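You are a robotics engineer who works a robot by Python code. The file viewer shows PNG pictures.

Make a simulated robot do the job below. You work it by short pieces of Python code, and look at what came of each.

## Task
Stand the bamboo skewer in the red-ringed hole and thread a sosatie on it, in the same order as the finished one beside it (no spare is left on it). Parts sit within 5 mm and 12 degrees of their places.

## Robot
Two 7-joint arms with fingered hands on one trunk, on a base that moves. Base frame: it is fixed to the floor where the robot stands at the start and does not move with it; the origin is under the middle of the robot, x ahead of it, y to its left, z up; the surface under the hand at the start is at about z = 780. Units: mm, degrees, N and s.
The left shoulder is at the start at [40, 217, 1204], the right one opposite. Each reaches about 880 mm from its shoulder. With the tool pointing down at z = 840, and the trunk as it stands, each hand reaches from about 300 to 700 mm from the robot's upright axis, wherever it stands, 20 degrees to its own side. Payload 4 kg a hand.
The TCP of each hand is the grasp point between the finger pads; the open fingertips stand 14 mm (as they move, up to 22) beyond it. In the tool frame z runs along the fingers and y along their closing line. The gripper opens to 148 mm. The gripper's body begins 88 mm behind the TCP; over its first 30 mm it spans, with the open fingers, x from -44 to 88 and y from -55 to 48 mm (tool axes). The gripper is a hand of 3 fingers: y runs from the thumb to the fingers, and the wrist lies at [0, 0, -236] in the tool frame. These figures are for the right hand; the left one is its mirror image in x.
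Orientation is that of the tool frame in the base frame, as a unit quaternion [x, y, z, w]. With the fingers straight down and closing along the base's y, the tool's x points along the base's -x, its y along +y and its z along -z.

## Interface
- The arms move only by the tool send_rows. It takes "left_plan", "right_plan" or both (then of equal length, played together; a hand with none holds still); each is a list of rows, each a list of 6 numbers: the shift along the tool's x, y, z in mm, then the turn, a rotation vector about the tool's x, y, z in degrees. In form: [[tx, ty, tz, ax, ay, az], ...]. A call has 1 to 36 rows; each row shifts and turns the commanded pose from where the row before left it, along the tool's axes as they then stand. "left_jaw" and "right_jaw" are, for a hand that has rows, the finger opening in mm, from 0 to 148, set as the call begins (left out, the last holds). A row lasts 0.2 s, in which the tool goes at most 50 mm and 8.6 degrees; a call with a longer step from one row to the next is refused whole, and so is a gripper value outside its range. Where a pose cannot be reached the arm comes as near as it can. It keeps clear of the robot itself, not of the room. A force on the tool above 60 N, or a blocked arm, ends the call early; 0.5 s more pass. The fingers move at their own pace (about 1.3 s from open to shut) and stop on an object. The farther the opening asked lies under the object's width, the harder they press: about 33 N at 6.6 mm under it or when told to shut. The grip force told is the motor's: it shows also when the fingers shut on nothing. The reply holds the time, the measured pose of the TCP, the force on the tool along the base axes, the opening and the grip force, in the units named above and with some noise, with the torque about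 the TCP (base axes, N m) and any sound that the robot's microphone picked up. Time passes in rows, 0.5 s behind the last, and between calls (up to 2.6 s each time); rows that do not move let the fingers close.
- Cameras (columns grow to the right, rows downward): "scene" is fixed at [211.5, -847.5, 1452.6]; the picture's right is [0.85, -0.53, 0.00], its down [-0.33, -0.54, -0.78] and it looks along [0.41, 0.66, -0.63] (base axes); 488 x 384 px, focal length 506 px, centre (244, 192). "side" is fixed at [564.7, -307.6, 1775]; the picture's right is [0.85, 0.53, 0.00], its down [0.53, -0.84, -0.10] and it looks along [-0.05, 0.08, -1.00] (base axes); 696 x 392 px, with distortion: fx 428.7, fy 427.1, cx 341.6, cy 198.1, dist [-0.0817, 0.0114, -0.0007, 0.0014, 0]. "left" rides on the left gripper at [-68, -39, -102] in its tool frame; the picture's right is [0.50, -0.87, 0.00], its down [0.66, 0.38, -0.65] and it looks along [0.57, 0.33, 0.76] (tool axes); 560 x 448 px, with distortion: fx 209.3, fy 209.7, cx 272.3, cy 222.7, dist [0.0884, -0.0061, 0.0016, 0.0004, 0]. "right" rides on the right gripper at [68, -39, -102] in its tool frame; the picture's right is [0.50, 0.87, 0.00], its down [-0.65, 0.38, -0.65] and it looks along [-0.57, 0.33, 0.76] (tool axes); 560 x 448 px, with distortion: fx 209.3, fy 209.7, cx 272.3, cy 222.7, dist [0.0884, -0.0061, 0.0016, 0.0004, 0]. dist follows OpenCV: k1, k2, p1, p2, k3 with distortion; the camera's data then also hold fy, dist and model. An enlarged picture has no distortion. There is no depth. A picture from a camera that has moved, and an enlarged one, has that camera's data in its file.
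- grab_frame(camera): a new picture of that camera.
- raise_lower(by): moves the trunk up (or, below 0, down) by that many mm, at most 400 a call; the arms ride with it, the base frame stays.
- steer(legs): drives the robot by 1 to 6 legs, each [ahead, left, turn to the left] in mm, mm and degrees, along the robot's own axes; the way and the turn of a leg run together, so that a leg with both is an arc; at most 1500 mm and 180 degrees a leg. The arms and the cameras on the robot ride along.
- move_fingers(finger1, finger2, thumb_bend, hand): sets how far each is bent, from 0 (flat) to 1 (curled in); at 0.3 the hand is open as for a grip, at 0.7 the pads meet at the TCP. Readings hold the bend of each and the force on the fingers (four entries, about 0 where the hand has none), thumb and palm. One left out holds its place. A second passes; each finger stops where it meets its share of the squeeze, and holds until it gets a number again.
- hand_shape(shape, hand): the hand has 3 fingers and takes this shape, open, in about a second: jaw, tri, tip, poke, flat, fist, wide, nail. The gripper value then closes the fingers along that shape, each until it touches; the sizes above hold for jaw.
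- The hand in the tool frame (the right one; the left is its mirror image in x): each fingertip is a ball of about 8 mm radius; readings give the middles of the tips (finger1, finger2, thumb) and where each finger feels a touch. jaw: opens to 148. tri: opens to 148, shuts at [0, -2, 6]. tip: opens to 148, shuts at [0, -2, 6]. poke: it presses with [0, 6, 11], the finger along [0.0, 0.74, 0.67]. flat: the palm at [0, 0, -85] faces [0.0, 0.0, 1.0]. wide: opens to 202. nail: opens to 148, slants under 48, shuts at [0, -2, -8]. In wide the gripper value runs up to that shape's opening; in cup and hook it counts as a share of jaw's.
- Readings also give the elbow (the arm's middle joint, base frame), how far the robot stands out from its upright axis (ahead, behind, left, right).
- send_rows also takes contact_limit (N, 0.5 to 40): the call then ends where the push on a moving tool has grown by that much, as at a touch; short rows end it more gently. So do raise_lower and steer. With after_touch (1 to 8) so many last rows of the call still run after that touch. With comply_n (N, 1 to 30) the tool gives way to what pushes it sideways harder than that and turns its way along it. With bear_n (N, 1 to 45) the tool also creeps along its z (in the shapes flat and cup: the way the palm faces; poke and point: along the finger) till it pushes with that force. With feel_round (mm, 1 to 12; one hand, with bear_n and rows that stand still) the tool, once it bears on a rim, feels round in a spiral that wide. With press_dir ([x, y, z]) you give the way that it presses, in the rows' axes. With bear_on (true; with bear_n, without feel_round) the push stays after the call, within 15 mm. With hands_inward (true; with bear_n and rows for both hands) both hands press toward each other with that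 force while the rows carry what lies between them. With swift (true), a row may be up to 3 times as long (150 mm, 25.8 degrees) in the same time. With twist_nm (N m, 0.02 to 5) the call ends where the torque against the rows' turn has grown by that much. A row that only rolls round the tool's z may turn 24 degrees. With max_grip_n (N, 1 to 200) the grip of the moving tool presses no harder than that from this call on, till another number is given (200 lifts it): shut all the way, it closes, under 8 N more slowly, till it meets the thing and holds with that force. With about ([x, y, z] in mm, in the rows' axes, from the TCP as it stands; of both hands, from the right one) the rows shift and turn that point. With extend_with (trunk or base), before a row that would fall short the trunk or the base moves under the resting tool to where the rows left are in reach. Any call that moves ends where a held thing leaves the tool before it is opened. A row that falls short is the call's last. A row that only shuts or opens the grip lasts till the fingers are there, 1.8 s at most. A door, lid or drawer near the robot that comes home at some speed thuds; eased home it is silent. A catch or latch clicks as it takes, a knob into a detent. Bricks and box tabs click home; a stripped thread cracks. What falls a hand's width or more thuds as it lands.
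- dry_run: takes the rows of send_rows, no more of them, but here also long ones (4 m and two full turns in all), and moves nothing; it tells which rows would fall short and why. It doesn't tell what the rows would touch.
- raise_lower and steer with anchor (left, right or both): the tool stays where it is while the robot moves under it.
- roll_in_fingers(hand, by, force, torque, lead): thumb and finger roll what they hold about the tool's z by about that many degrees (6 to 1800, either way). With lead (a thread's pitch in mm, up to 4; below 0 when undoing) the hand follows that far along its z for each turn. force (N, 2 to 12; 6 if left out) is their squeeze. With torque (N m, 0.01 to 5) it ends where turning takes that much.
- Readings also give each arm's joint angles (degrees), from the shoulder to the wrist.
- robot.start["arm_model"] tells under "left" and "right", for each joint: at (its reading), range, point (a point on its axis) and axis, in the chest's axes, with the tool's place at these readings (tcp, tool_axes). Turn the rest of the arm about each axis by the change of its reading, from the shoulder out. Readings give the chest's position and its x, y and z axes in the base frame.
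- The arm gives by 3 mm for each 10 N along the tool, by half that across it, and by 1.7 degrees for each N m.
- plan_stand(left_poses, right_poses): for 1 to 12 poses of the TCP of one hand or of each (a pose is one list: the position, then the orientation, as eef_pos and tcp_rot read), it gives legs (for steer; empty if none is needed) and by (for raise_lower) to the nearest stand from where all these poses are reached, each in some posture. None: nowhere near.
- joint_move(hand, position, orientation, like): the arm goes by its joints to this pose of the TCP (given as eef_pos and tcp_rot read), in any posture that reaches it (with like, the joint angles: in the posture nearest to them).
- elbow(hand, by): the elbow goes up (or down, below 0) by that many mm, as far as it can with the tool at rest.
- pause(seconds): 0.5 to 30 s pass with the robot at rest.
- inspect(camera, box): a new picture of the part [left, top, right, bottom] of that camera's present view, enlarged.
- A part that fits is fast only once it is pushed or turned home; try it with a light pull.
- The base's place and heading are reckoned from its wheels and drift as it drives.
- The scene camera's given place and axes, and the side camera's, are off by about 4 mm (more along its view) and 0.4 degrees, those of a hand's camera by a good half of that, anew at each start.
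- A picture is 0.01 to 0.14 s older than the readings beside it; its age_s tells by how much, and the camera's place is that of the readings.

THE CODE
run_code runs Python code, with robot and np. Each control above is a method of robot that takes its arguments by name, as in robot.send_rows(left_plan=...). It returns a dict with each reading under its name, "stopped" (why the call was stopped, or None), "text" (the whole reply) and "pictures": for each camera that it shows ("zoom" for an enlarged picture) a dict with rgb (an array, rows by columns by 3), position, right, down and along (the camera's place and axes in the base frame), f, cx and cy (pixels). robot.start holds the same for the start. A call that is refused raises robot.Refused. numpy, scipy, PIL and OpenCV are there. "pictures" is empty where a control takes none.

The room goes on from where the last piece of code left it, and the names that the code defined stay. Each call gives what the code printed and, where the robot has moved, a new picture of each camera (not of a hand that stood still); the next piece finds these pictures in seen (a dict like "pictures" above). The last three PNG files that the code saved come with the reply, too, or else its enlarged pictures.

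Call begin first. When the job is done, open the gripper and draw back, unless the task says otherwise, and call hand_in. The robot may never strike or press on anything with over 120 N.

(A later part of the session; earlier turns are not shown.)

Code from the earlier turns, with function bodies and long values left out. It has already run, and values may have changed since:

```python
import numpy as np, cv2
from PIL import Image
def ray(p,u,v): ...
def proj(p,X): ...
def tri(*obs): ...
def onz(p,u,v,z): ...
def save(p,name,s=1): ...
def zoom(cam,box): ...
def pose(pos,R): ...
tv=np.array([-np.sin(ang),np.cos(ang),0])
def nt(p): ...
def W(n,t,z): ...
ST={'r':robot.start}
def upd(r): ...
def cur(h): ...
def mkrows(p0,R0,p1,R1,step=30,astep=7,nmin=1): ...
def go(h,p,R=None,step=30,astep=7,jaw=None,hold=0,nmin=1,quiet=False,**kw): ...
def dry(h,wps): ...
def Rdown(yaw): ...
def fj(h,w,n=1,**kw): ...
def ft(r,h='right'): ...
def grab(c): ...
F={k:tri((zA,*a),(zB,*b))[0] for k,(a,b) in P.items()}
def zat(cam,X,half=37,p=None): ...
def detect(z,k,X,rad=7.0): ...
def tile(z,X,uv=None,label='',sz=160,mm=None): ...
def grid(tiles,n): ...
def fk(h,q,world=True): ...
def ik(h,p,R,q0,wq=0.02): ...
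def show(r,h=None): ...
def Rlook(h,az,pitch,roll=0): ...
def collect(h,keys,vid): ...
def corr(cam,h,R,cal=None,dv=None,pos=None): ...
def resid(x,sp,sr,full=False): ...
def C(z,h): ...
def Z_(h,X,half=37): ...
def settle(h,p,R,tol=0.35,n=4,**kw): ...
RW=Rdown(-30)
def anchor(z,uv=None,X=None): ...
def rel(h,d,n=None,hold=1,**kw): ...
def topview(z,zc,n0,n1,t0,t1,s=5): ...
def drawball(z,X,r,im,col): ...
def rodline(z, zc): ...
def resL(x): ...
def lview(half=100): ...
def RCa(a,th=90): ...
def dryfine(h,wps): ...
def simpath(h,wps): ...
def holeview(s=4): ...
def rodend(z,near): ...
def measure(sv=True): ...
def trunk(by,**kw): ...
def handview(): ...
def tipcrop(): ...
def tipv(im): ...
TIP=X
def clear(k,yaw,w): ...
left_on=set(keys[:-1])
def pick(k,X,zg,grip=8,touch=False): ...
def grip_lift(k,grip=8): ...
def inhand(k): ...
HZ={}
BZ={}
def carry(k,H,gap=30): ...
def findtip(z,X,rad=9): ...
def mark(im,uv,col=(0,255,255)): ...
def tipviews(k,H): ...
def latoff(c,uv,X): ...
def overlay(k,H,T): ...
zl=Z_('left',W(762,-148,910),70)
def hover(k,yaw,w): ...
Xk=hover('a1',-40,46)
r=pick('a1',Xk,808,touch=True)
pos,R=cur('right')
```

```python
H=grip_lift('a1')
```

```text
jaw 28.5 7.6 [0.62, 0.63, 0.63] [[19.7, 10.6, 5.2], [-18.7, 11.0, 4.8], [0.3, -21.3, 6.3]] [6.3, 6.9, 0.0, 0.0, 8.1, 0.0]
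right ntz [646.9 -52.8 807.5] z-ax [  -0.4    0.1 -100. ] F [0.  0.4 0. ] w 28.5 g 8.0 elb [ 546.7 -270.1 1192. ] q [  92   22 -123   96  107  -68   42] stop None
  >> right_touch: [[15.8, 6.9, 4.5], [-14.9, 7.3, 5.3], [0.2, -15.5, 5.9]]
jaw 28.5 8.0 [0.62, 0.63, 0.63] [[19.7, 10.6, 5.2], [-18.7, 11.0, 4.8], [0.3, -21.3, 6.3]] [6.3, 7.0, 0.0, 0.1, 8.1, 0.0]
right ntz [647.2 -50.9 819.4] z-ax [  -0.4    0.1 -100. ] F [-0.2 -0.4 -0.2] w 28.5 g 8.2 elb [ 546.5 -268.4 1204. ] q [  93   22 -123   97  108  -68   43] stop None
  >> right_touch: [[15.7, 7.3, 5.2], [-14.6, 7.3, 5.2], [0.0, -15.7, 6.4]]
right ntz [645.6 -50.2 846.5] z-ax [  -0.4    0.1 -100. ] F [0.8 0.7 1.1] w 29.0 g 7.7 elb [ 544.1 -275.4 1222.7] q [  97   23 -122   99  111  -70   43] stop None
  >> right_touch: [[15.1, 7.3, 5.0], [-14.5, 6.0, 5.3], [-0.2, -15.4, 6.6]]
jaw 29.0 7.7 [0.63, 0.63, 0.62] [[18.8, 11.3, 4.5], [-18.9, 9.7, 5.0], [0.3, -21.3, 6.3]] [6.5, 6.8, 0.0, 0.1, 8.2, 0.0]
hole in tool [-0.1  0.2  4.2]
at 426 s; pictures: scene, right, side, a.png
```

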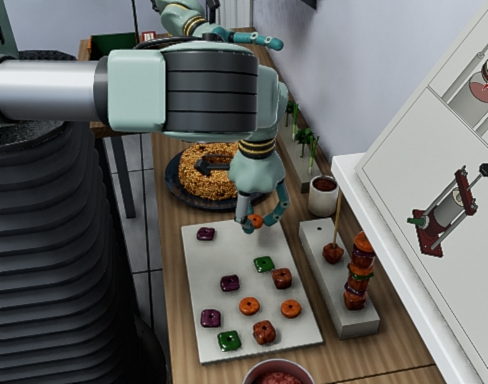

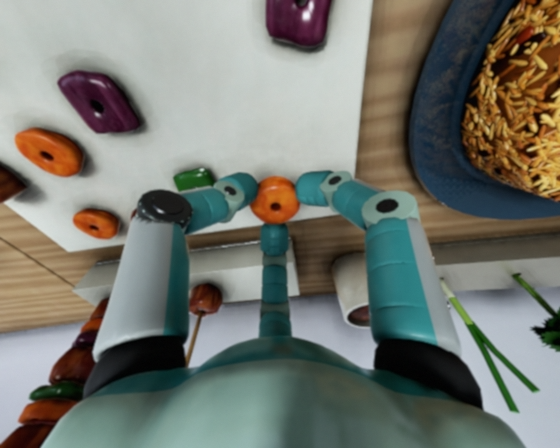

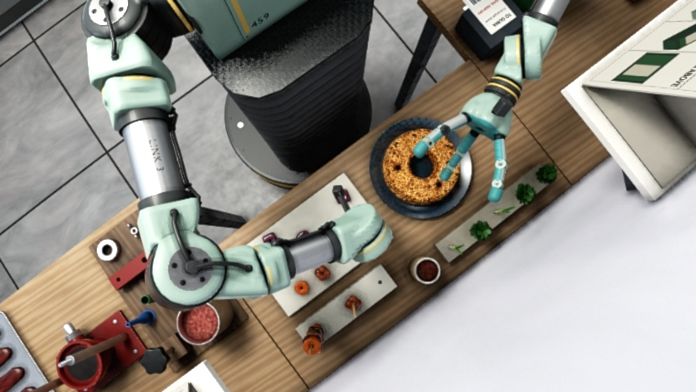

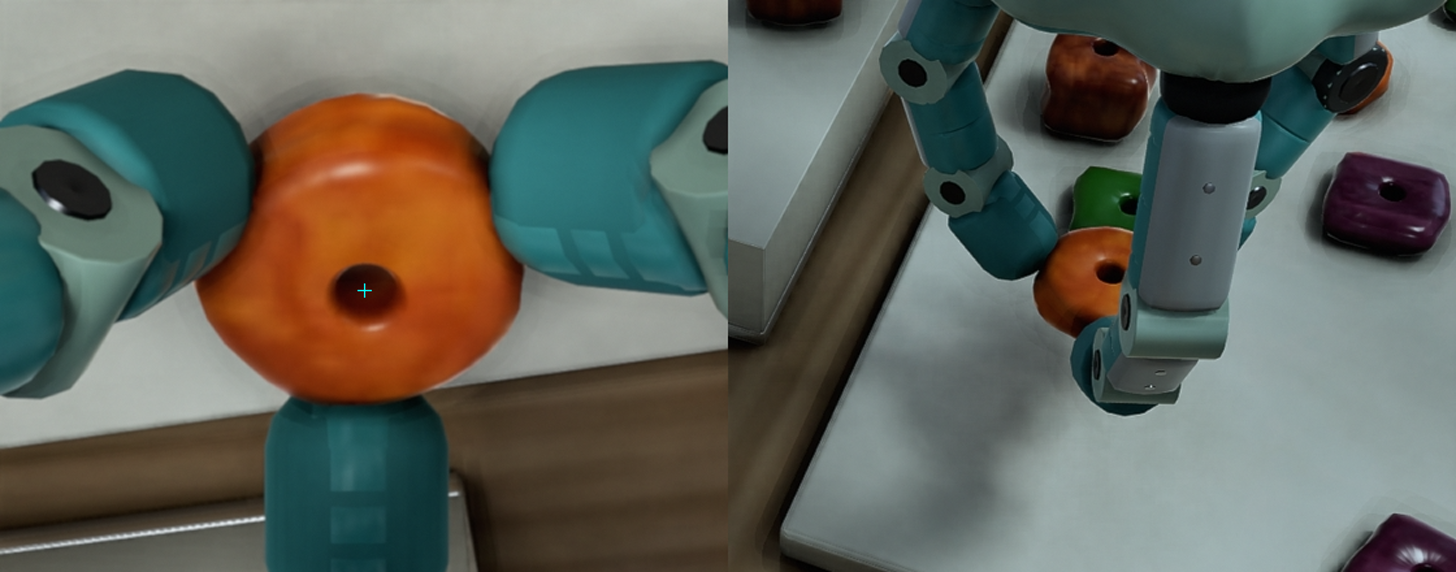

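```python
def align_thread(k,H,gap=26):
    global TIP
    r=carry(k,H,gap)
    if r['stopped']: return False
    zr,zl,tr,tl,hr=tipviews(k,H);Image.open('a.png').save('b.png')
    pos,R=cur('right')
    T1=onz(zr,*tr,1016.4);T2,e=tri((zr,*tr),(zl,*tl));print('tip',nt(T1),nt(T2),e)
    if np.linalg.norm(T1-T2)>2.5: print('tip mismatch');return False
    T=(T1+T2)/2;T[2]=1016.4;TIP=T.copy()
    Hw=onz(zr,*hr,pos[2]-H[2]);print('hole',nt(Hw),'tool',R.inv().apply(Hw-pos))
    d=T-Hw;d[2]=0
    if np.linalg.norm(d)>6: print('big offset');return False
    r=rel('right',d+[0,0,-10],n=4,hold=0)
    r=rel('right',[0,0,T[2]+BZ[k]+5-cur('right')[0][2]],n=4,hold=2)
    for it in range(3):
        pos,R=cur('right');Xp=pos+R.apply(H);z=Z_('right',Xp,45);hr=detect(z,k,Xp,rad=8)
        d=T-onz(z,*hr,Xp[2]);d[2]=0;print('resid',nt(d))
        if np.linalg.norm(d)<1.1: break
        r=rel('right',d*0.7,n=2,hold=2)
    overlay(k,H,T);Image.open('a.png').save('c.png')
    if np.linalg.norm(d)>1.6: return False
    r=rel('right',d*0.5+[0,0,-12],n=10,hold=0,contact_limit=2)
    if not r['stopped']: r=rel('right',[0,0,-(BZ[k]-HZ[k])-8],n=10,hold=1,contact_limit=2)
    ft(r);overlay(k,H,T)
    return not r['stopped']
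H[2]-=0.7
ok=align_thread('a1',H);print(ok)
```

```text
right ntz [ 762.3 -146.2 1057.4] z-ax [  -0.3   -0.8 -100. ] F [ 0.7  0.5 -0.2] w 29.1 g 7.8 elb [ 518.1 -290.8 1317.2] q [ 112   26 -115   70  144 -101    8] stop None
  >> right_touch: [[16.0, 7.3, 5.4], [-16.0, 5.3, 4.9], [-0.3, -15.9, 6.5]]
jaw 29.1 7.8 [0.63, 0.63, 0.62] [[19.4, 10.6, 5.1], [-18.9, 9.7, 5.0], [-0.3, -21.6, 6.8]] [6.4, 6.3, 0.0, 0.1, 8.5, 0.0]
tip [ 758.5 -146.4 1016.4] [ 757.7 -146.5 1016.1] [0.9 0.9]
hole [ 761.9 -146.  1053.9] tool [ 0.5 -0.   3.5]
right ntz [ 759.1 -146.5 1046.5] z-ax [  -0.3   -0.8 -100. ] F [-0.9  0.3  0.1] w 29.1 g 8.1 elb [ 521.8 -293.8 1309. ] q [ 111   27 -115   72  143  -99    9] stop None
  >> right_touch: [[16.0, 6.7, 4.7], [-14.9, 5.8, 5.0], [0.3, -16.2, 5.4]]
right ntz [ 758.4 -146.2 1036.9] z-ax [  -0.3   -0.8 -100. ] F [ 0.2 -0.3 -0.5] w 29.2 g 8.2 elb [ 519.5 -298.  1305.2] q [ 110   27 -115   72  142  -98    9] stop None
  >> right_touch: [[15.6, 6.9, 4.7], [-15.0, 6.6, 5.5], [-0.5, -16.8, 5.8]]
resid [-0.4 -0.6  0. ]
hole rel tip [ 0.4  0.6 17. ]
right ntz [ 758.7 -145.8 1023.6] z-ax [  -0.3   -0.8 -100. ] F [-0.1  0.1 -0.1] w 29.1 g 7.8 elb [ 520.3 -299.  1296.4] q [ 109   27 -115   73  140  -97    9] stop None
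  >> right_touch: [[15.7, 6.4, 5.1], [-14.6, 6.9, 4.7], [0.3, -15.8, 5.7]]
right ntz [ 758.7 -145.4 1005.8] z-ax [  -0.3   -0.8 -100. ] F [-0.4  0.3  0. ] w 29.1 g 8.2 elb [ 527.1 -299.9 1284.6] q [ 107   28 -115   73  138  -95    9] stop None
  >> right_touch: [[16.4, 6.3, 5.5], [-15.1, 6.4, 5.4], [0.5, -16.2, 6.0]]
jaw 29.1 8.2 [0.62, 0.63, 0.62] [[19.4, 10.6, 5.1], [-18.9, 11.1, 5.3], [-0.1, -20.2, 6.0]] [6.0, 6.9, 0.0, 0.0, 8.5, 0.0]
hole rel tip [  0.9   2.2 -14.1]
True
at 440 s; pictures: scene, right, side, b.png, c.png, a.png
```

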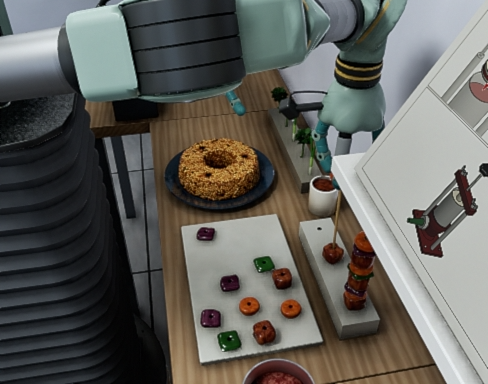

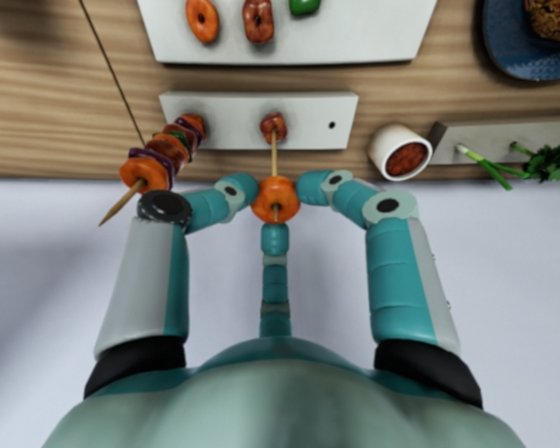

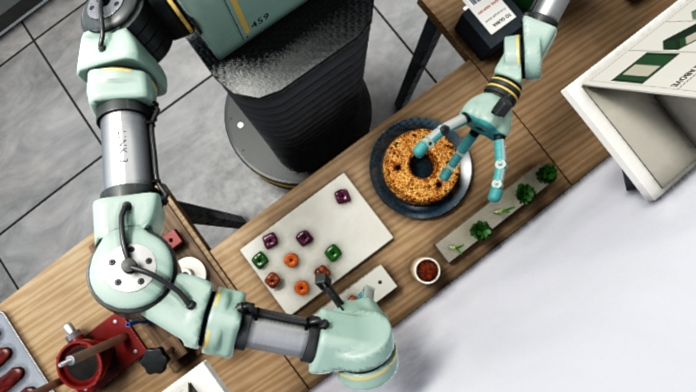

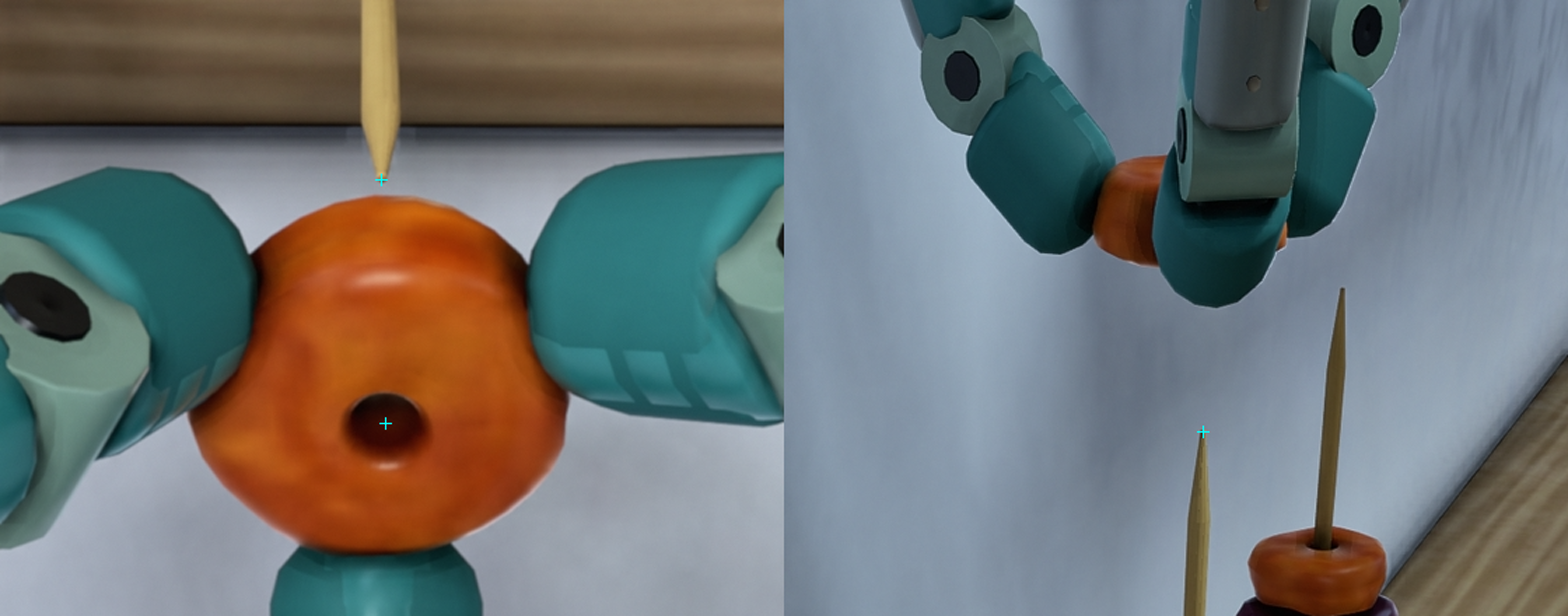

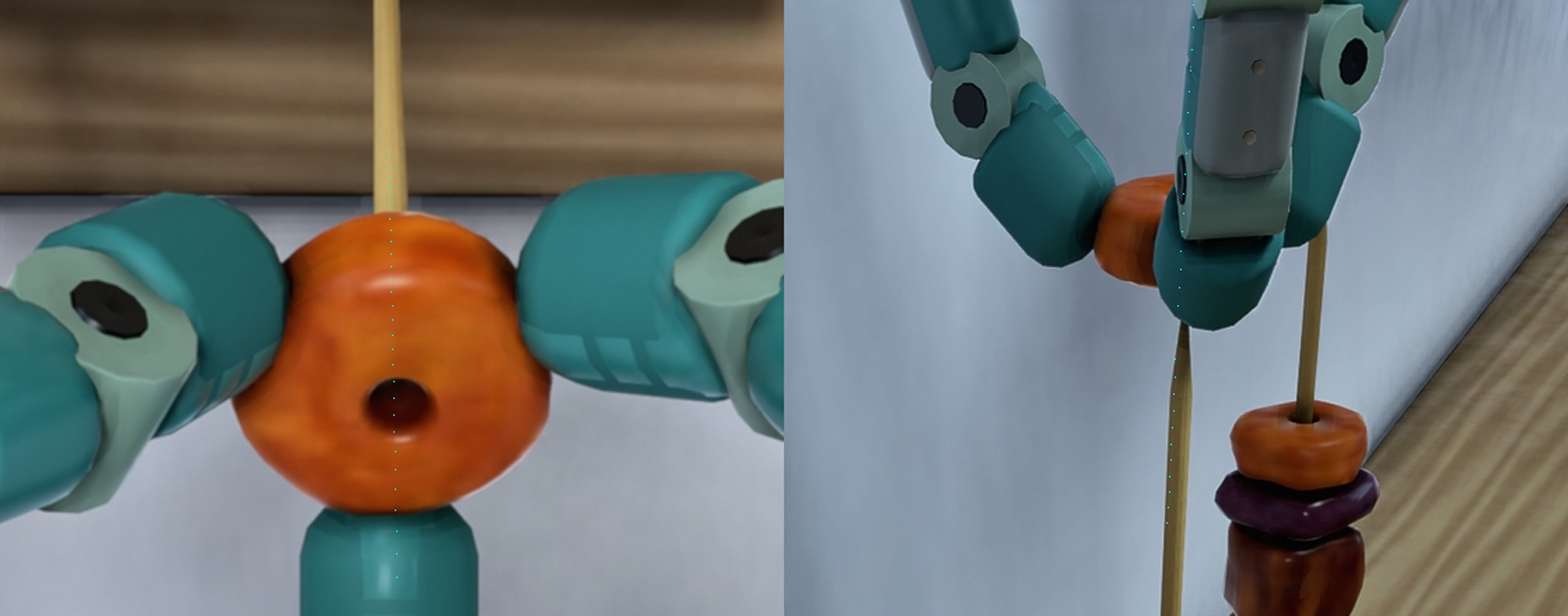

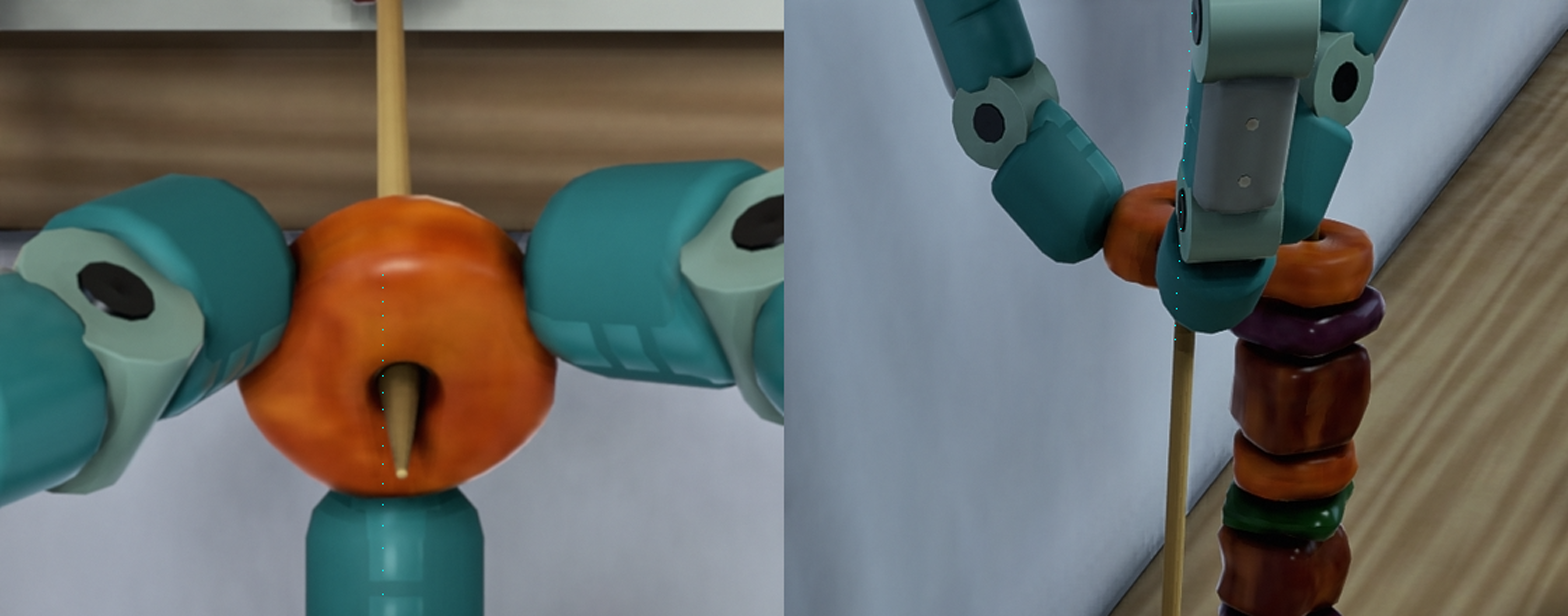

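```python
THK={'m':25.5,'a':12.5,'o':11.5,'p':10.5};STACK=[820.2+25.5]
def lower_release(k,H,w=44):
    pos,R=cur('right')
    zend=max(936.5,STACK[0]+BZ[k]+0.5)
    tg=np.r_[F['red'][:2],zend]-RW.apply([H[0],H[1],0])+W(-0.5,0.8,0)
    r=go('right',tg,RW,step=3.5,contact_limit=2.5)
    print('gap left',cur('right')[0][2]-BZ[k]-STACK[0])
    if r['stopped'] and cur('right')[0][2]>zend+6: return False
    r=fj('right',w,5);show(r,'right');ft(r)
    pos,R=cur('right')
    r=go('right',np.r_[pos[:2],1052],RW,step=12,contact_limit=4)
    STACK[0]+=THK[k[0]];left_on.discard(k)
    zl=Z_('left',W(762,-160,915),68);save(zl,'c.png',1.5)
    return not r['stopped']
ok=lower_release('a1',H)
if ok:
    Xk=hover('o1',-19,52)
    r=pick('o1',Xk,808,touch=True);ft(r)
    if 806<cur('right')[0][2]<809.5: H=grip_lift('o1')
```

```text
right ntz [ 760.2 -148.   934.5] z-ax [  -0.2    0.2 -100. ] F [-0.3 -0.3  0.4] w 29.1 g 7.7 elb [ 534.5 -300.3 1245.6] q [ 101   28 -116   73  131  -87    6] stop None
  >> right_touch: [[17.0, 7.0, 5.1], [-15.4, 6.5, 4.6], [-0.2, -15.8, 6.2]]
gap left 74.0
right ntz [ 760.2 -148.2  934.5] z-ax [  -0.2    0.2 -100. ] F [-0.6 -0.7  0.6] w 44.1 g 0.0 elb [ 534.5 -300.3 1245.6] q [ 101   28 -116   73  131  -87    6] stop None
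jaw 44.1 0.0 [0.58, 0.58, 0.58] [[26.6, 15.1, 6.0], [-25.4, 14.5, 6.0], [-0.4, -29.6, 5.8]] [0.0, 0.1, 0.0, 0.0, 0.0, 0.1]
right ntz [ 760.8 -148.2 1050.9] z-ax [  -0.2    0.2 -100. ] F [-0.4 -0.6  0.2] w 44.1 g 0.1 elb [ 515.9 -297.3 1311.8] q [ 111   27 -114   70  144 -101    9] stop None
right ntz [556.3 -24.7 842.1] z-ax [   0.6    0.2 -100. ] F [ 0.3 -0.4  0.8] w 52.2 g 0.0 elb [ 544.4 -271.3 1214.8] q [  95   23 -121  118  100  -73   45] stop None
o1 hole [556.8 -24.8 802.7] shift [-0.9 -0.6  0. ]
right ntz [559.4 -23.3 812.4] z-ax [   0.4    0.2 -100. ] F [ 0.1  0.4 -0.8] w 52.2 g 0.0 elb [ 549.5 -268.3 1193.7] q [  91   22 -122  115   96  -72   45] stop None
right ntz [559.8 -22.4 807. ] z-ax [   0.4    0.  -100. ] F [0.6 0.  1.2] w 52.2 g 0.0 elb [ 548.2 -266.8 1186. ] q [  90   22 -122  114   95  -72   44] stop stopped in row 8 (right hand): the force on the tool changed by as much as was asked; the commanded pose now lies on the row's line, as far along as the tool got
  >> right_touch: [-, [-29.8, 15.9, 14.7], -]
touch z 807.0
jaw 52.2 0.0 [0.56, 0.56, 0.56] [[29.4, 17.1, 6.1], [-29.5, 16.6, 6.4], [0.4, -34.6, 6.0]] [0.1, 0.3, 0.0, 0.0, 0.1, 0.1]
jaw 32.0 8.2 [0.62, 0.62, 0.62] [[20.4, 12.0, 5.4], [-20.0, 12.3, 4.9], [0.4, -21.6, 5.0]] [5.7, 5.9, 0.0, 0.0, 5.8, 0.0]
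right ntz [558.5 -24.9 807.2] z-ax [   0.4    0.  -100. ] F [ 0.1 -0.4 -0.4] w 32.0 g 8.2 elb [ 548.3 -267.2 1189.1] q [  90   22 -122  114   95  -72   44] stop None
  >> right_touch: [[15.0, 10.7, 4.5], [-14.9, 11.2, 5.0], [-1.1, -14.8, 4.2]]
jaw 32.0 8.2 [0.62, 0.62, 0.62] [[20.4, 12.0, 5.4], [-20.0, 12.3, 4.9], [0.4, -21.6, 5.0]] [5.8, 6.0, 0.1, 0.0, 5.9, 0.0]
right ntz [558.3 -22.9 818.3] z-ax [   0.4    0.  -100. ] F [-0.1 -0.  -0.2] w 31.6 g 8.3 elb [ 548.7 -264.8 1195.5] q [  92   22 -122  115   97  -72   45] stop None
  >> right_touch: [[15.3, 11.6, 4.8], [-15.3, 11.1, 5.0], [-0.9, -14.9, 4.7]]
right ntz [558.  -24.1 847.5] z-ax [   0.4    0.  -100. ] F [0.5 0.3 0.7] w 31.6 g 8.3 elb [ 546.2 -267.5 1220.6] q [  96   22 -121  118  101  -73   45] stop None
  >> right_touch: [[15.6, 11.6, 4.6], [-15.2, 10.6, 4.6], [-1.0, -15.3, 4.3]]
jaw 31.6 8.3 [0.62, 0.62, 0.62] [[20.2, 12.3, 5.1], [-20.0, 12.3, 4.9], [0.4, -21.6, 5.0]] [6.3, 6.9, 0.0, 0.0, 5.7, 0.0]
hole in tool [-2.   1.5  4.5]
at 468 s; pictures: scene, right, side, c.png, b.png, a.png
```

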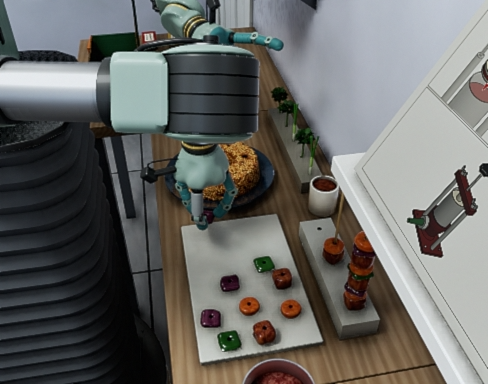

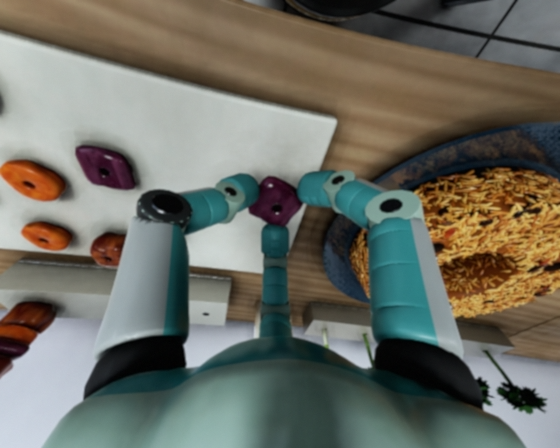

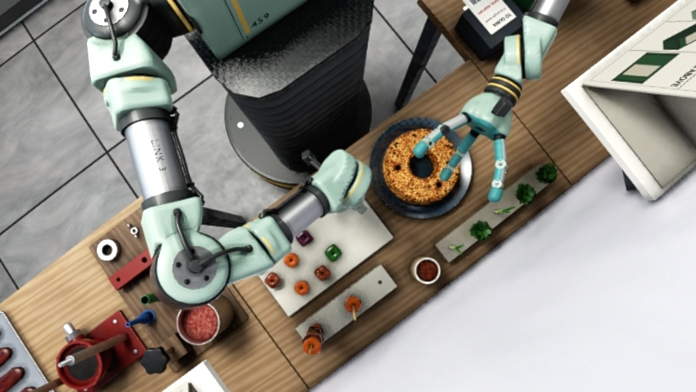

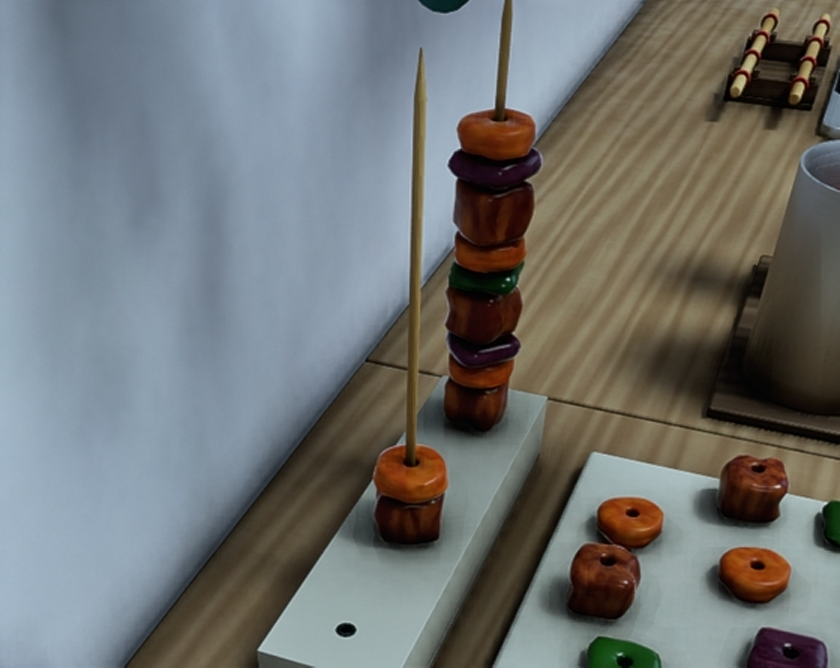

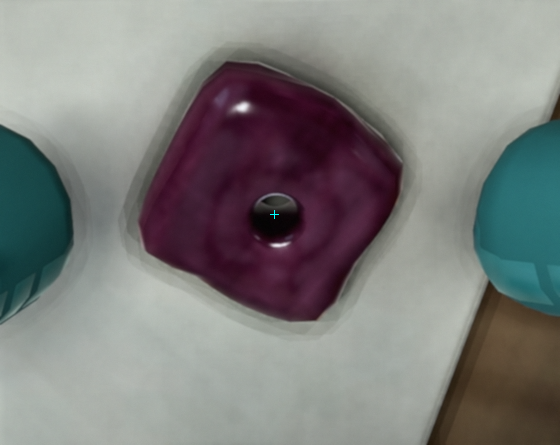

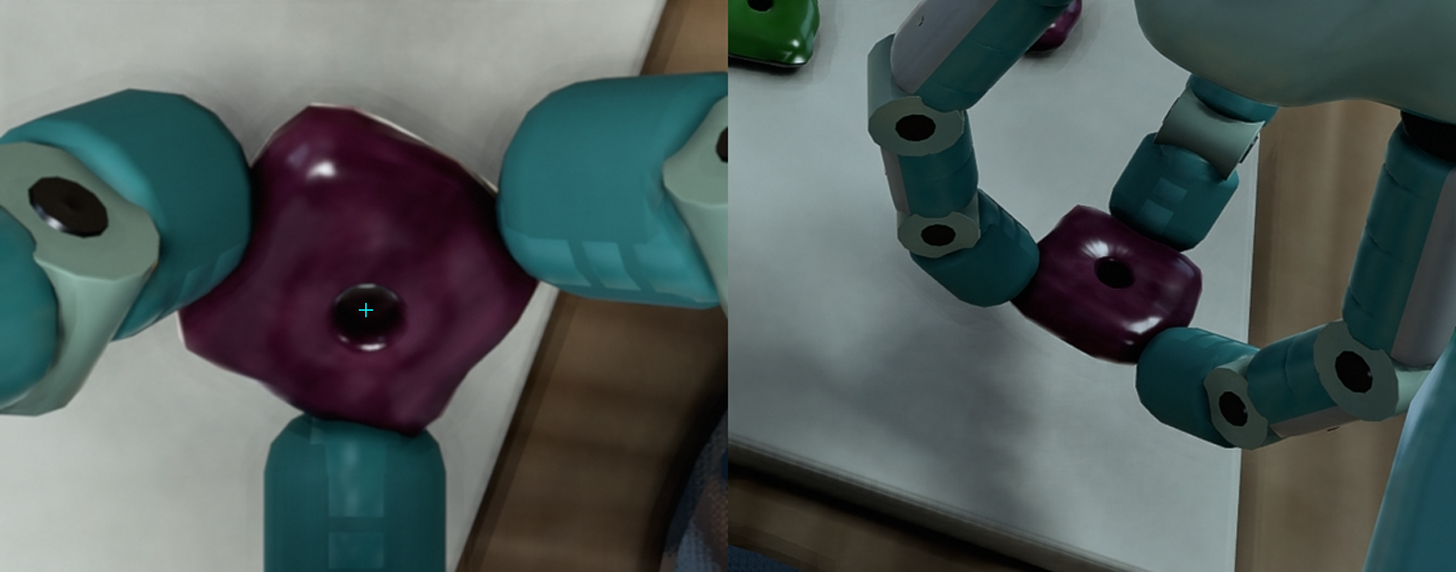

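```python
H=np.array([-1.4,1.1,3.5])
ok=align_thread('o1',H);print(ok)
import os
for f in('b.png','c.png'): os.remove(f)
```

```text
right ntz [ 757.3 -145.6 1057.7] z-ax [   0.4    0.4 -100. ] F [-0.1  0.3  0.4] w 30.2 g 8.4 elb [ 512.4 -297.7 1318.6] q [ 112   28 -115   72  144 -100    9] stop None
  >> right_touch: [[14.8, 12.2, 6.1], [-14.7, 10.7, 6.0], [-1.1, -15.0, 5.2]]
jaw 30.2 8.4 [0.62, 0.62, 0.63] [[19.7, 12.3, 5.3], [-20.0, 12.7, 5.5], [-0.6, -20.5, 5.4]] [7.2, 7.7, 0.0, 0.0, 5.1, 0.0]
tip [ 759.1 -142.  1016.4] [ 758.3 -142.  1018. ] [0. 0.]
hole [ 758.1 -145.5 1054.2] tool [-0.7  0.5  3.5]
right ntz [ 758.7 -142.8 1048.4] z-ax [   0.4    0.4 -100. ] F [ 0.2  0.2 -0.9] w 30.2 g 7.9 elb [ 518.4 -299.3 1310.4] q [ 111   27 -115   72  143  -99    9] stop None
  >> right_touch: [[14.8, 12.0, 6.2], [-15.5, 11.2, 5.7], [-0.6, -15.0, 4.9]]
right ntz [ 756.2 -143.2 1033.8] z-ax [   0.4    0.4 -100. ] F [ 0.3 -0.1 -0.3] w 30.2 g 8.0 elb [ 517.2 -297.2 1303.6] q [ 110   28 -114   73  141  -97    9] stop None
  >> right_touch: [[15.0, 11.9, 6.5], [-14.6, 11.2, 6.5], [-1.5, -15.3, 4.9]]
resid [0.3 0.1 0. ]
hole rel tip [-0.3 -0.1 13.9]
right ntz [ 757.5 -143.  1030.1] z-ax [   0.4    0.4 -100. ] F [ 0.1 -0.5  1.8] w 30.7 g 7.7 elb [ 522.3 -300.7 1300.7] q [ 109   28 -114   73  140  -97    9] stop stopped in row 7 (right hand): the force on the tool changed by as much as was asked; the commanded pose now lies on the row's line, as far along as the tool got
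  >> right_touch: [[15.6, 12.3, 5.9], [-14.7, 11.4, 5.4], [-1.4, -14.5, 5.0]]
jaw 30.7 7.7 [0.62, 0.62, 0.63] [[19.7, 12.3, 5.3], [-20.0, 12.7, 5.5], [-0.6, -20.5, 5.4]] [7.4, 8.0, 0.1, 0.0, 5.5, 0.0]
hole rel tip [-1.   0.8 10.2]
False
at 479 s; pictures: scene, right, side, a.png
```

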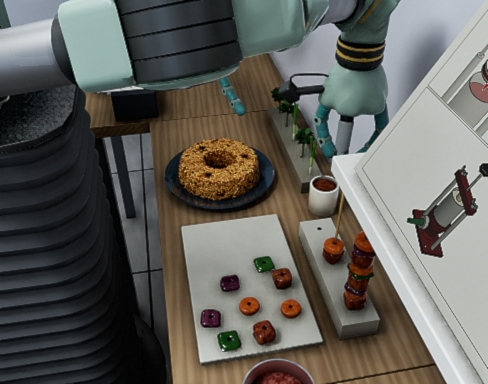

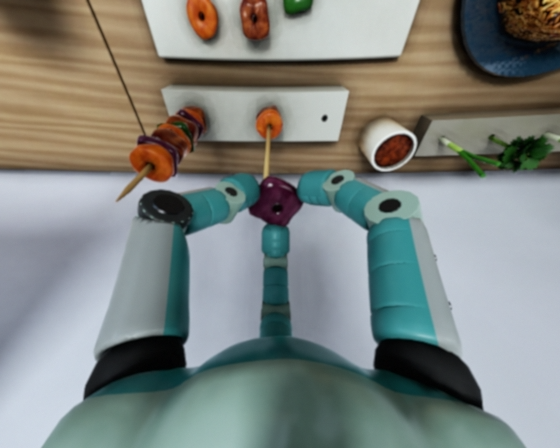

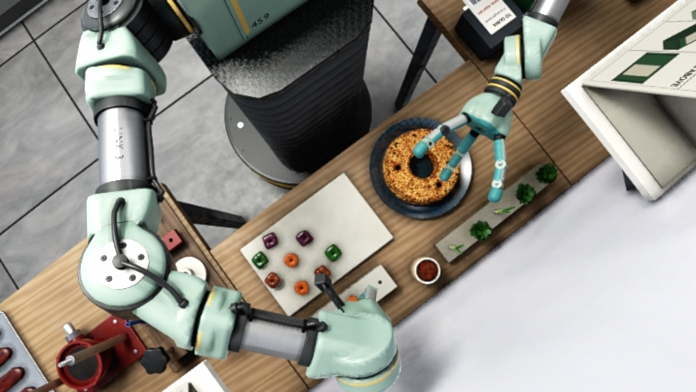

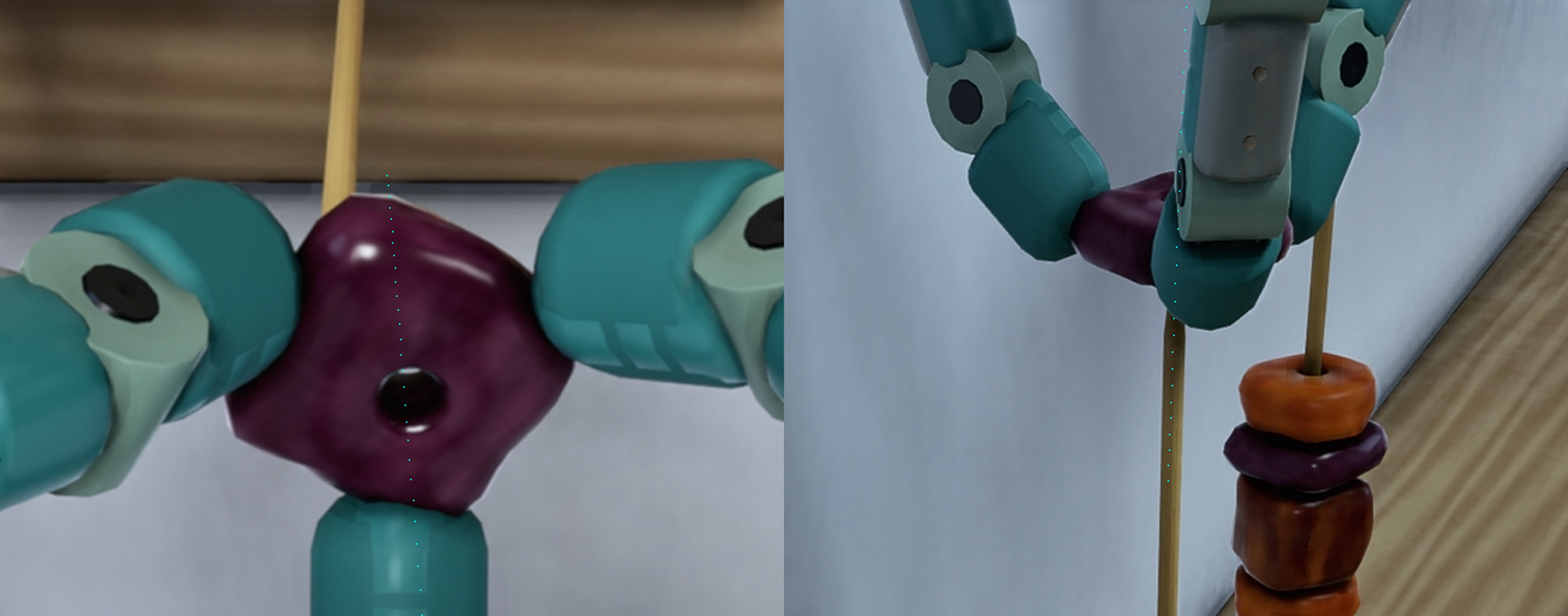

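```python
r=rel('right',[0,0,28],n=7,hold=2);ft(r)
for i in range(6):
    zr,zl,tr,tl,hr=tipviews('o1',H)
    T2,e=tri((zr,*tr),(zl,*tl));print(ST['r']['time'],nt(onz(zr,*tr,1016.4)),nt(T2),e)
    upd(robot.pause(seconds=0.7))
zl=Z_('left',W(762,-160,915),68);save(zl,'c.png',1.5)
```

```text
right ntz [ 758.  -142.7 1057.3] z-ax [   0.4    0.4 -100. ] F [-0.6  0.2  0. ] w 30.7 g 7.6 elb [ 515.9 -296.2 1316.2] q [ 112   27 -114   72  144 -100   10] stop None
  >> right_touch: [[15.3, 12.2, 6.5], [-15.3, 10.4, 5.0], [-0.7, -15.4, 5.2]]
jaw 30.7 7.6 [0.62, 0.62, 0.63] [[19.7, 12.3, 5.3], [-20.0, 12.7, 5.5], [-0.1, -20.8, 4.7]] [7.5, 7.9, 0.0, 0.0, 4.7, 0.0]
481.1 [ 758.1 -149.3 1016.4] [ 759.4 -149.2 1015.6] [0.8 0.8]
481.8 [ 758.  -149.3 1016.4] [ 759.4 -149.2 1015.4] [0.8 0.8]
482.5 [ 758.2 -149.2 1016.4] [ 759.4 -149.1 1015.7] [0.7 0.7]
483.2 [ 758.2 -149.2 1016.4] [ 759.4 -149.1 1015.7] [0.7 0.7]
483.9 [ 758.2 -149.2 1016.4] [ 759.4 -149.1 1015.7] [0.7 0.7]
484.6 [ 758.2 -149.2 1016.4] [ 759.4 -149.1 1015.7] [0.7 0.7]
at 485 s; pictures: scene, right, side, a.png, c.png
```

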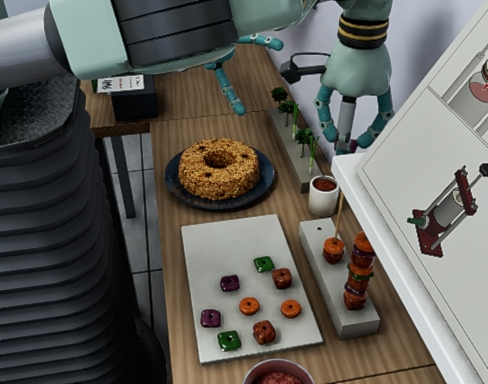

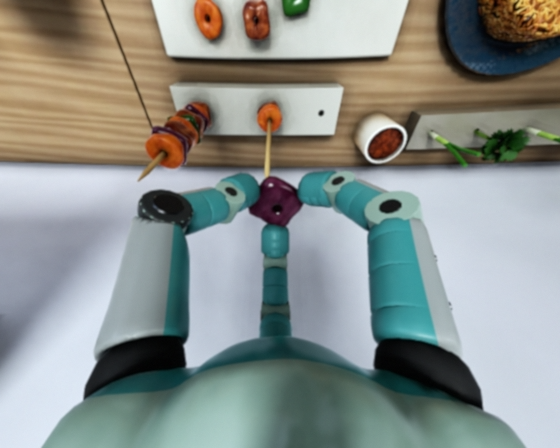

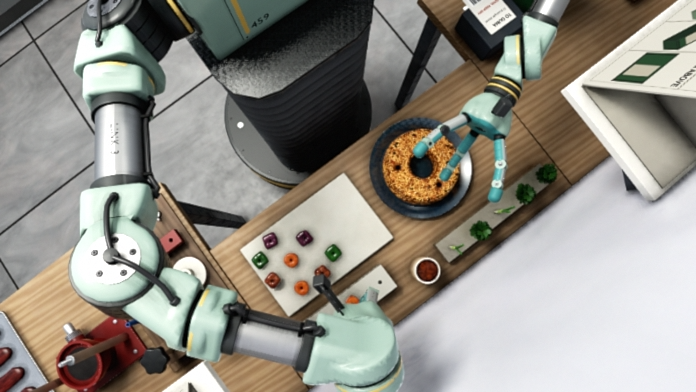

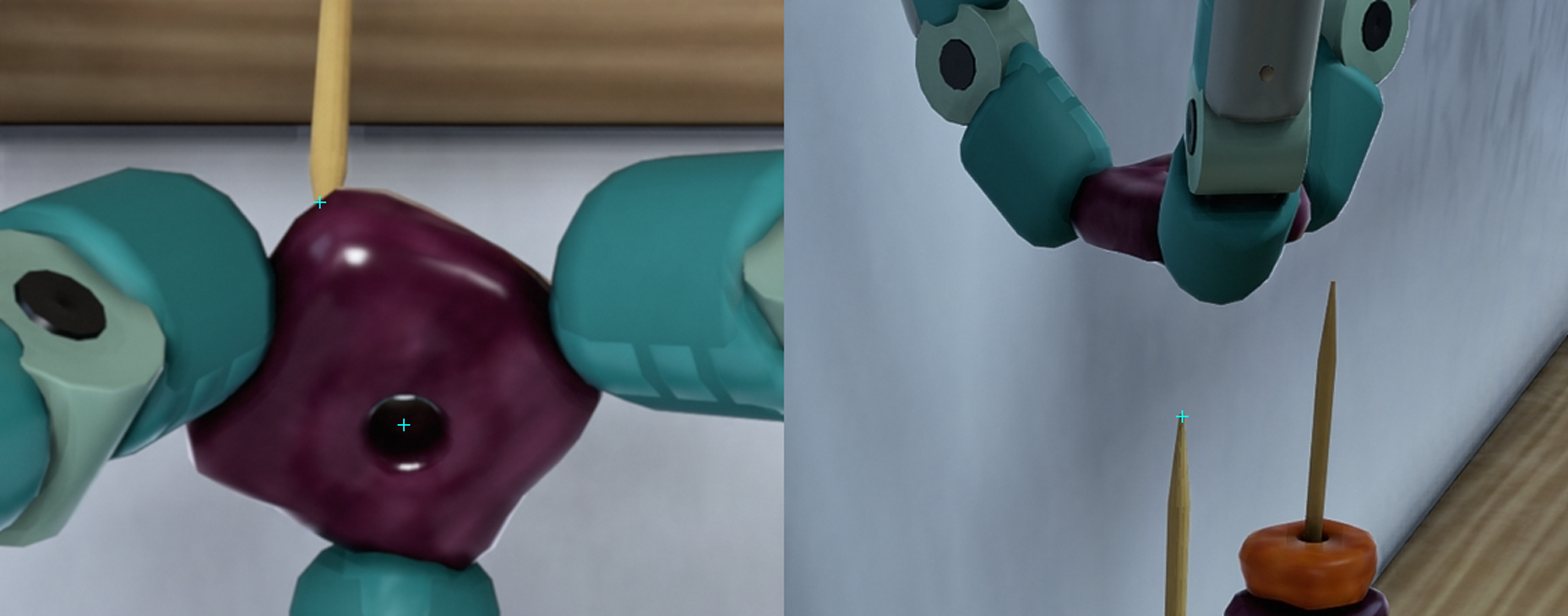

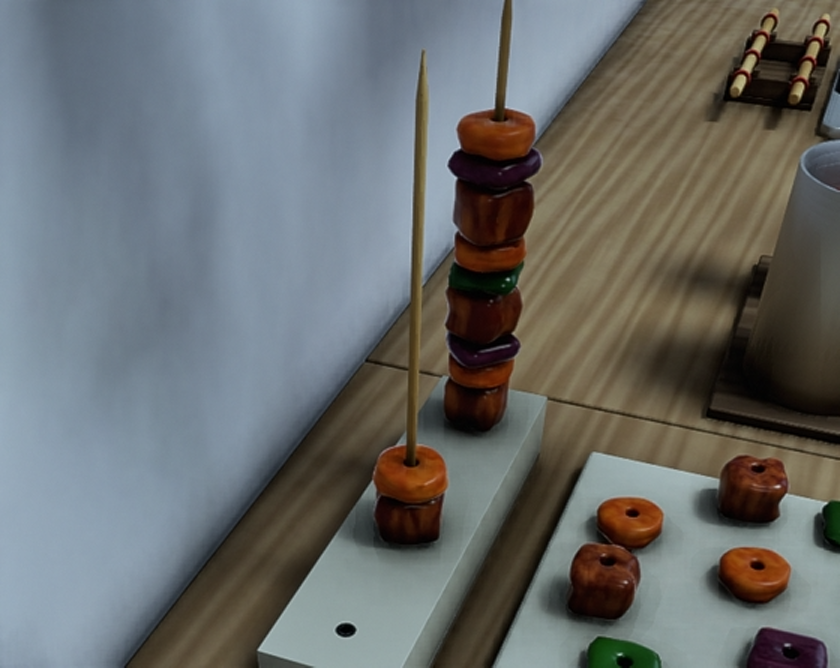

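```python
def shaftoff(z,T,dz):
    X=T+(F['red']-T)*dz/(T[2]-F['red'][2])
    u,v=proj(z,X)[0];s=z['f']/((X-z['position'])@z['along'])
    im=z['rgb'].astype(np.float32);row=im[int(v)-3:int(v)+4].mean(0)
    xs=np.arange(len(row))+.5;m=((row[:,0]-row[:,2])>0.3*row[:,0])&(row[:,1]>0.68*row[:,0])&(row[:,0]>np.percentile(row[:,0],50)*0.9)&(abs(xs-u)<12*s)
    lab,n=__import__('scipy.ndimage').ndimage.label(m)
    best=max(range(1,n+1),key=lambda i:(lab==i).sum()*row[lab==i,0].mean(),default=None)
    if best is None: return None,None
    return (xs[lab==best].mean()-u)/s,(lab==best).sum()/s
def align_thread(k,H,gap=40,carry_=True):
    global TIP
    if carry_:
        r=carry(k,H,gap)
        if r['stopped']: return False
    zr,zl,tr,tl,hr=tipviews(k,H);ims=[np.array(Image.open('a.png'))]
    def out(): save(cv2.resize(np.vstack(ims),None,fx=0.7,fy=0.7,interpolation=cv2.INTER_AREA),'a.png')
    pos,R=cur('right')
    T1=onz(zr,*tr,1016.4);T2,e=tri((zr,*tr),(zl,*tl));print('tip',nt(T1),nt(T2),e)
    if np.linalg.norm(T1-T2)>2.5: print('tip mismatch');return False
    T=(T1+T2)/2;T[2]=1016.4;TIP=T.copy()
    Hw=onz(zr,*hr,pos[2]-H[2]);print('hole',nt(Hw),'tool',R.inv().apply(Hw-pos))
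    d=T-Hw;d[2]=0
    if np.linalg.norm(d)>9: print('big offset');return False
    r=go('right',pos+d+[0,0,-20],R,step=5,quiet=True)
    r=rel('right',[0,0,T[2]+BZ[k]+7-cur('right')[0][2]],n=4,hold=2)
    for it in range(3):
        pos,R=cur('right');Xp=pos+R.apply(H);z=Z_('right',Xp-[0,0,25],55);hr=detect(z,k,Xp,rad=8)
        so,wd=shaftoff(z,T,34)
        d=T-onz(z,*hr,Xp[2]);d[2]=0;print('resid',nt(d),'shaft',so,wd)
        if so is not None and 2.8<wd<5.5 and abs(so)<2.5: d=d+so*tv
        elif so is not None and 2.8<wd<5.5: print('shaft off');overlay(k,H,T);return False
        if np.linalg.norm(d)<1.1: break
        r=rel('right',d*0.7,n=2,hold=2)
    overlay(k,H,T);ims.append(np.array(Image.open('a.png')))
    if np.linalg.norm(d)>1.6: out();return False
    r=rel('right',d*0.5+[0,0,-13],n=11,hold=0,contact_limit=2)
    if not r['stopped']: r=rel('right',[0,0,-(BZ[k]-HZ[k])-8],n=10,hold=1,contact_limit=2)
    ft(r);overlay(k,H,T);ims.append(np.array(Image.open('a.png')));out()
    return not r['stopped']
TIP=W(759,-149.2,1016.4)
r=rel('right',W(0.5,-6,22),n=6,hold=0);r=rel('right',[0,0,-7],n=3,hold=2)
H=np.array([-0.7,0.5,3.5])
ok=align_thread('o1',H,carry_=False);print(ok)
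```

```text
right ntz [ 757.3 -148.5 1080.4] z-ax [   0.4    0.4 -100. ] F [-0.3  0.4 -0.2] w 31.1 g 8.5 elb [ 516.7 -296.5 1322.5] q [ 114   27 -114   70  146 -104    9] stop None
  >> right_touch: [[15.1, 12.2, 5.5], [-15.2, 11.3, 4.5], [-1.1, -15.4, 5.3]]
right ntz [ 757.6 -149.4 1073.2] z-ax [   0.2    0.2 -100. ] F [-0.2  0.1 -1.1] w 31.1 g 7.6 elb [ 517.  -298.5 1320.5] q [ 113   27 -114   70  145 -103    9] stop None
  >> right_touch: [[14.6, 11.8, 5.3], [-14.8, 10.9, 5.3], [-0.3, -15.0, 4.7]]
tip [ 762.4 -149.3 1016.4] [ 761.2 -149.5 1016.4] [1.1 1.1]
hole [ 759.3 -147.1 1069.7] tool [-0.3  2.8  3.5]
right ntz [ 760.8 -150.4 1037.3] z-ax [   0.2    0.2 -100. ] F [-0.4 -0.3 -0.6] w 31.1 g 8.0 elb [ 517.3 -300.6 1298.6] q [ 109   28 -113   72  141  -99    8] stop None
  >> right_touch: [[15.3, 12.3, 6.6], [-15.5, 11.4, 5.0], [-1.5, -15.2, 5.0]]
resid [0.7 0.  0. ] shaft 0.17113070533527833 4.836073073196286
hole rel tip [-0.7 -0.  17.4]
right ntz [ 761.3 -151.4 1024.4] z-ax [   0.2    0.2 -100. ] F [ 0.  -0.1 -0.1] w 31.1 g 8.0 elb [ 520.5 -304.3 1291.3] q [ 108   28 -113   72  139  -98    8] stop None
  >> right_touch: [[15.2, 12.0, 6.2], [-15.1, 10.8, 4.9], [-0.7, -15.1, 4.9]]
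right ntz [ 761.  -150.8 1006. ] z-ax [   0.2    0.2 -100. ] F [-0.2  0.2 -0.9] w 31.0 g 8.4 elb [ 521.6 -305.  1285.6] q [ 106   29 -113   73  137  -96    8] stop None
  >> right_touch: [[13.6, 11.7, 5.3], [-15.0, 10.9, 5.0], [-1.1, -14.3, 5.2]]
jaw 31.0 8.4 [0.62, 0.62, 0.62] [[19.7, 12.2, 5.1], [-20.3, 10.8, 5.3], [-0.4, -21.1, 4.7]] [7.0, 7.9, 0.0, 0.1, 4.9, 0.0]
hole rel tip [  1.7   0.6 -13.9]
True
at 496 s; pictures: scene, right, side, a.png
```

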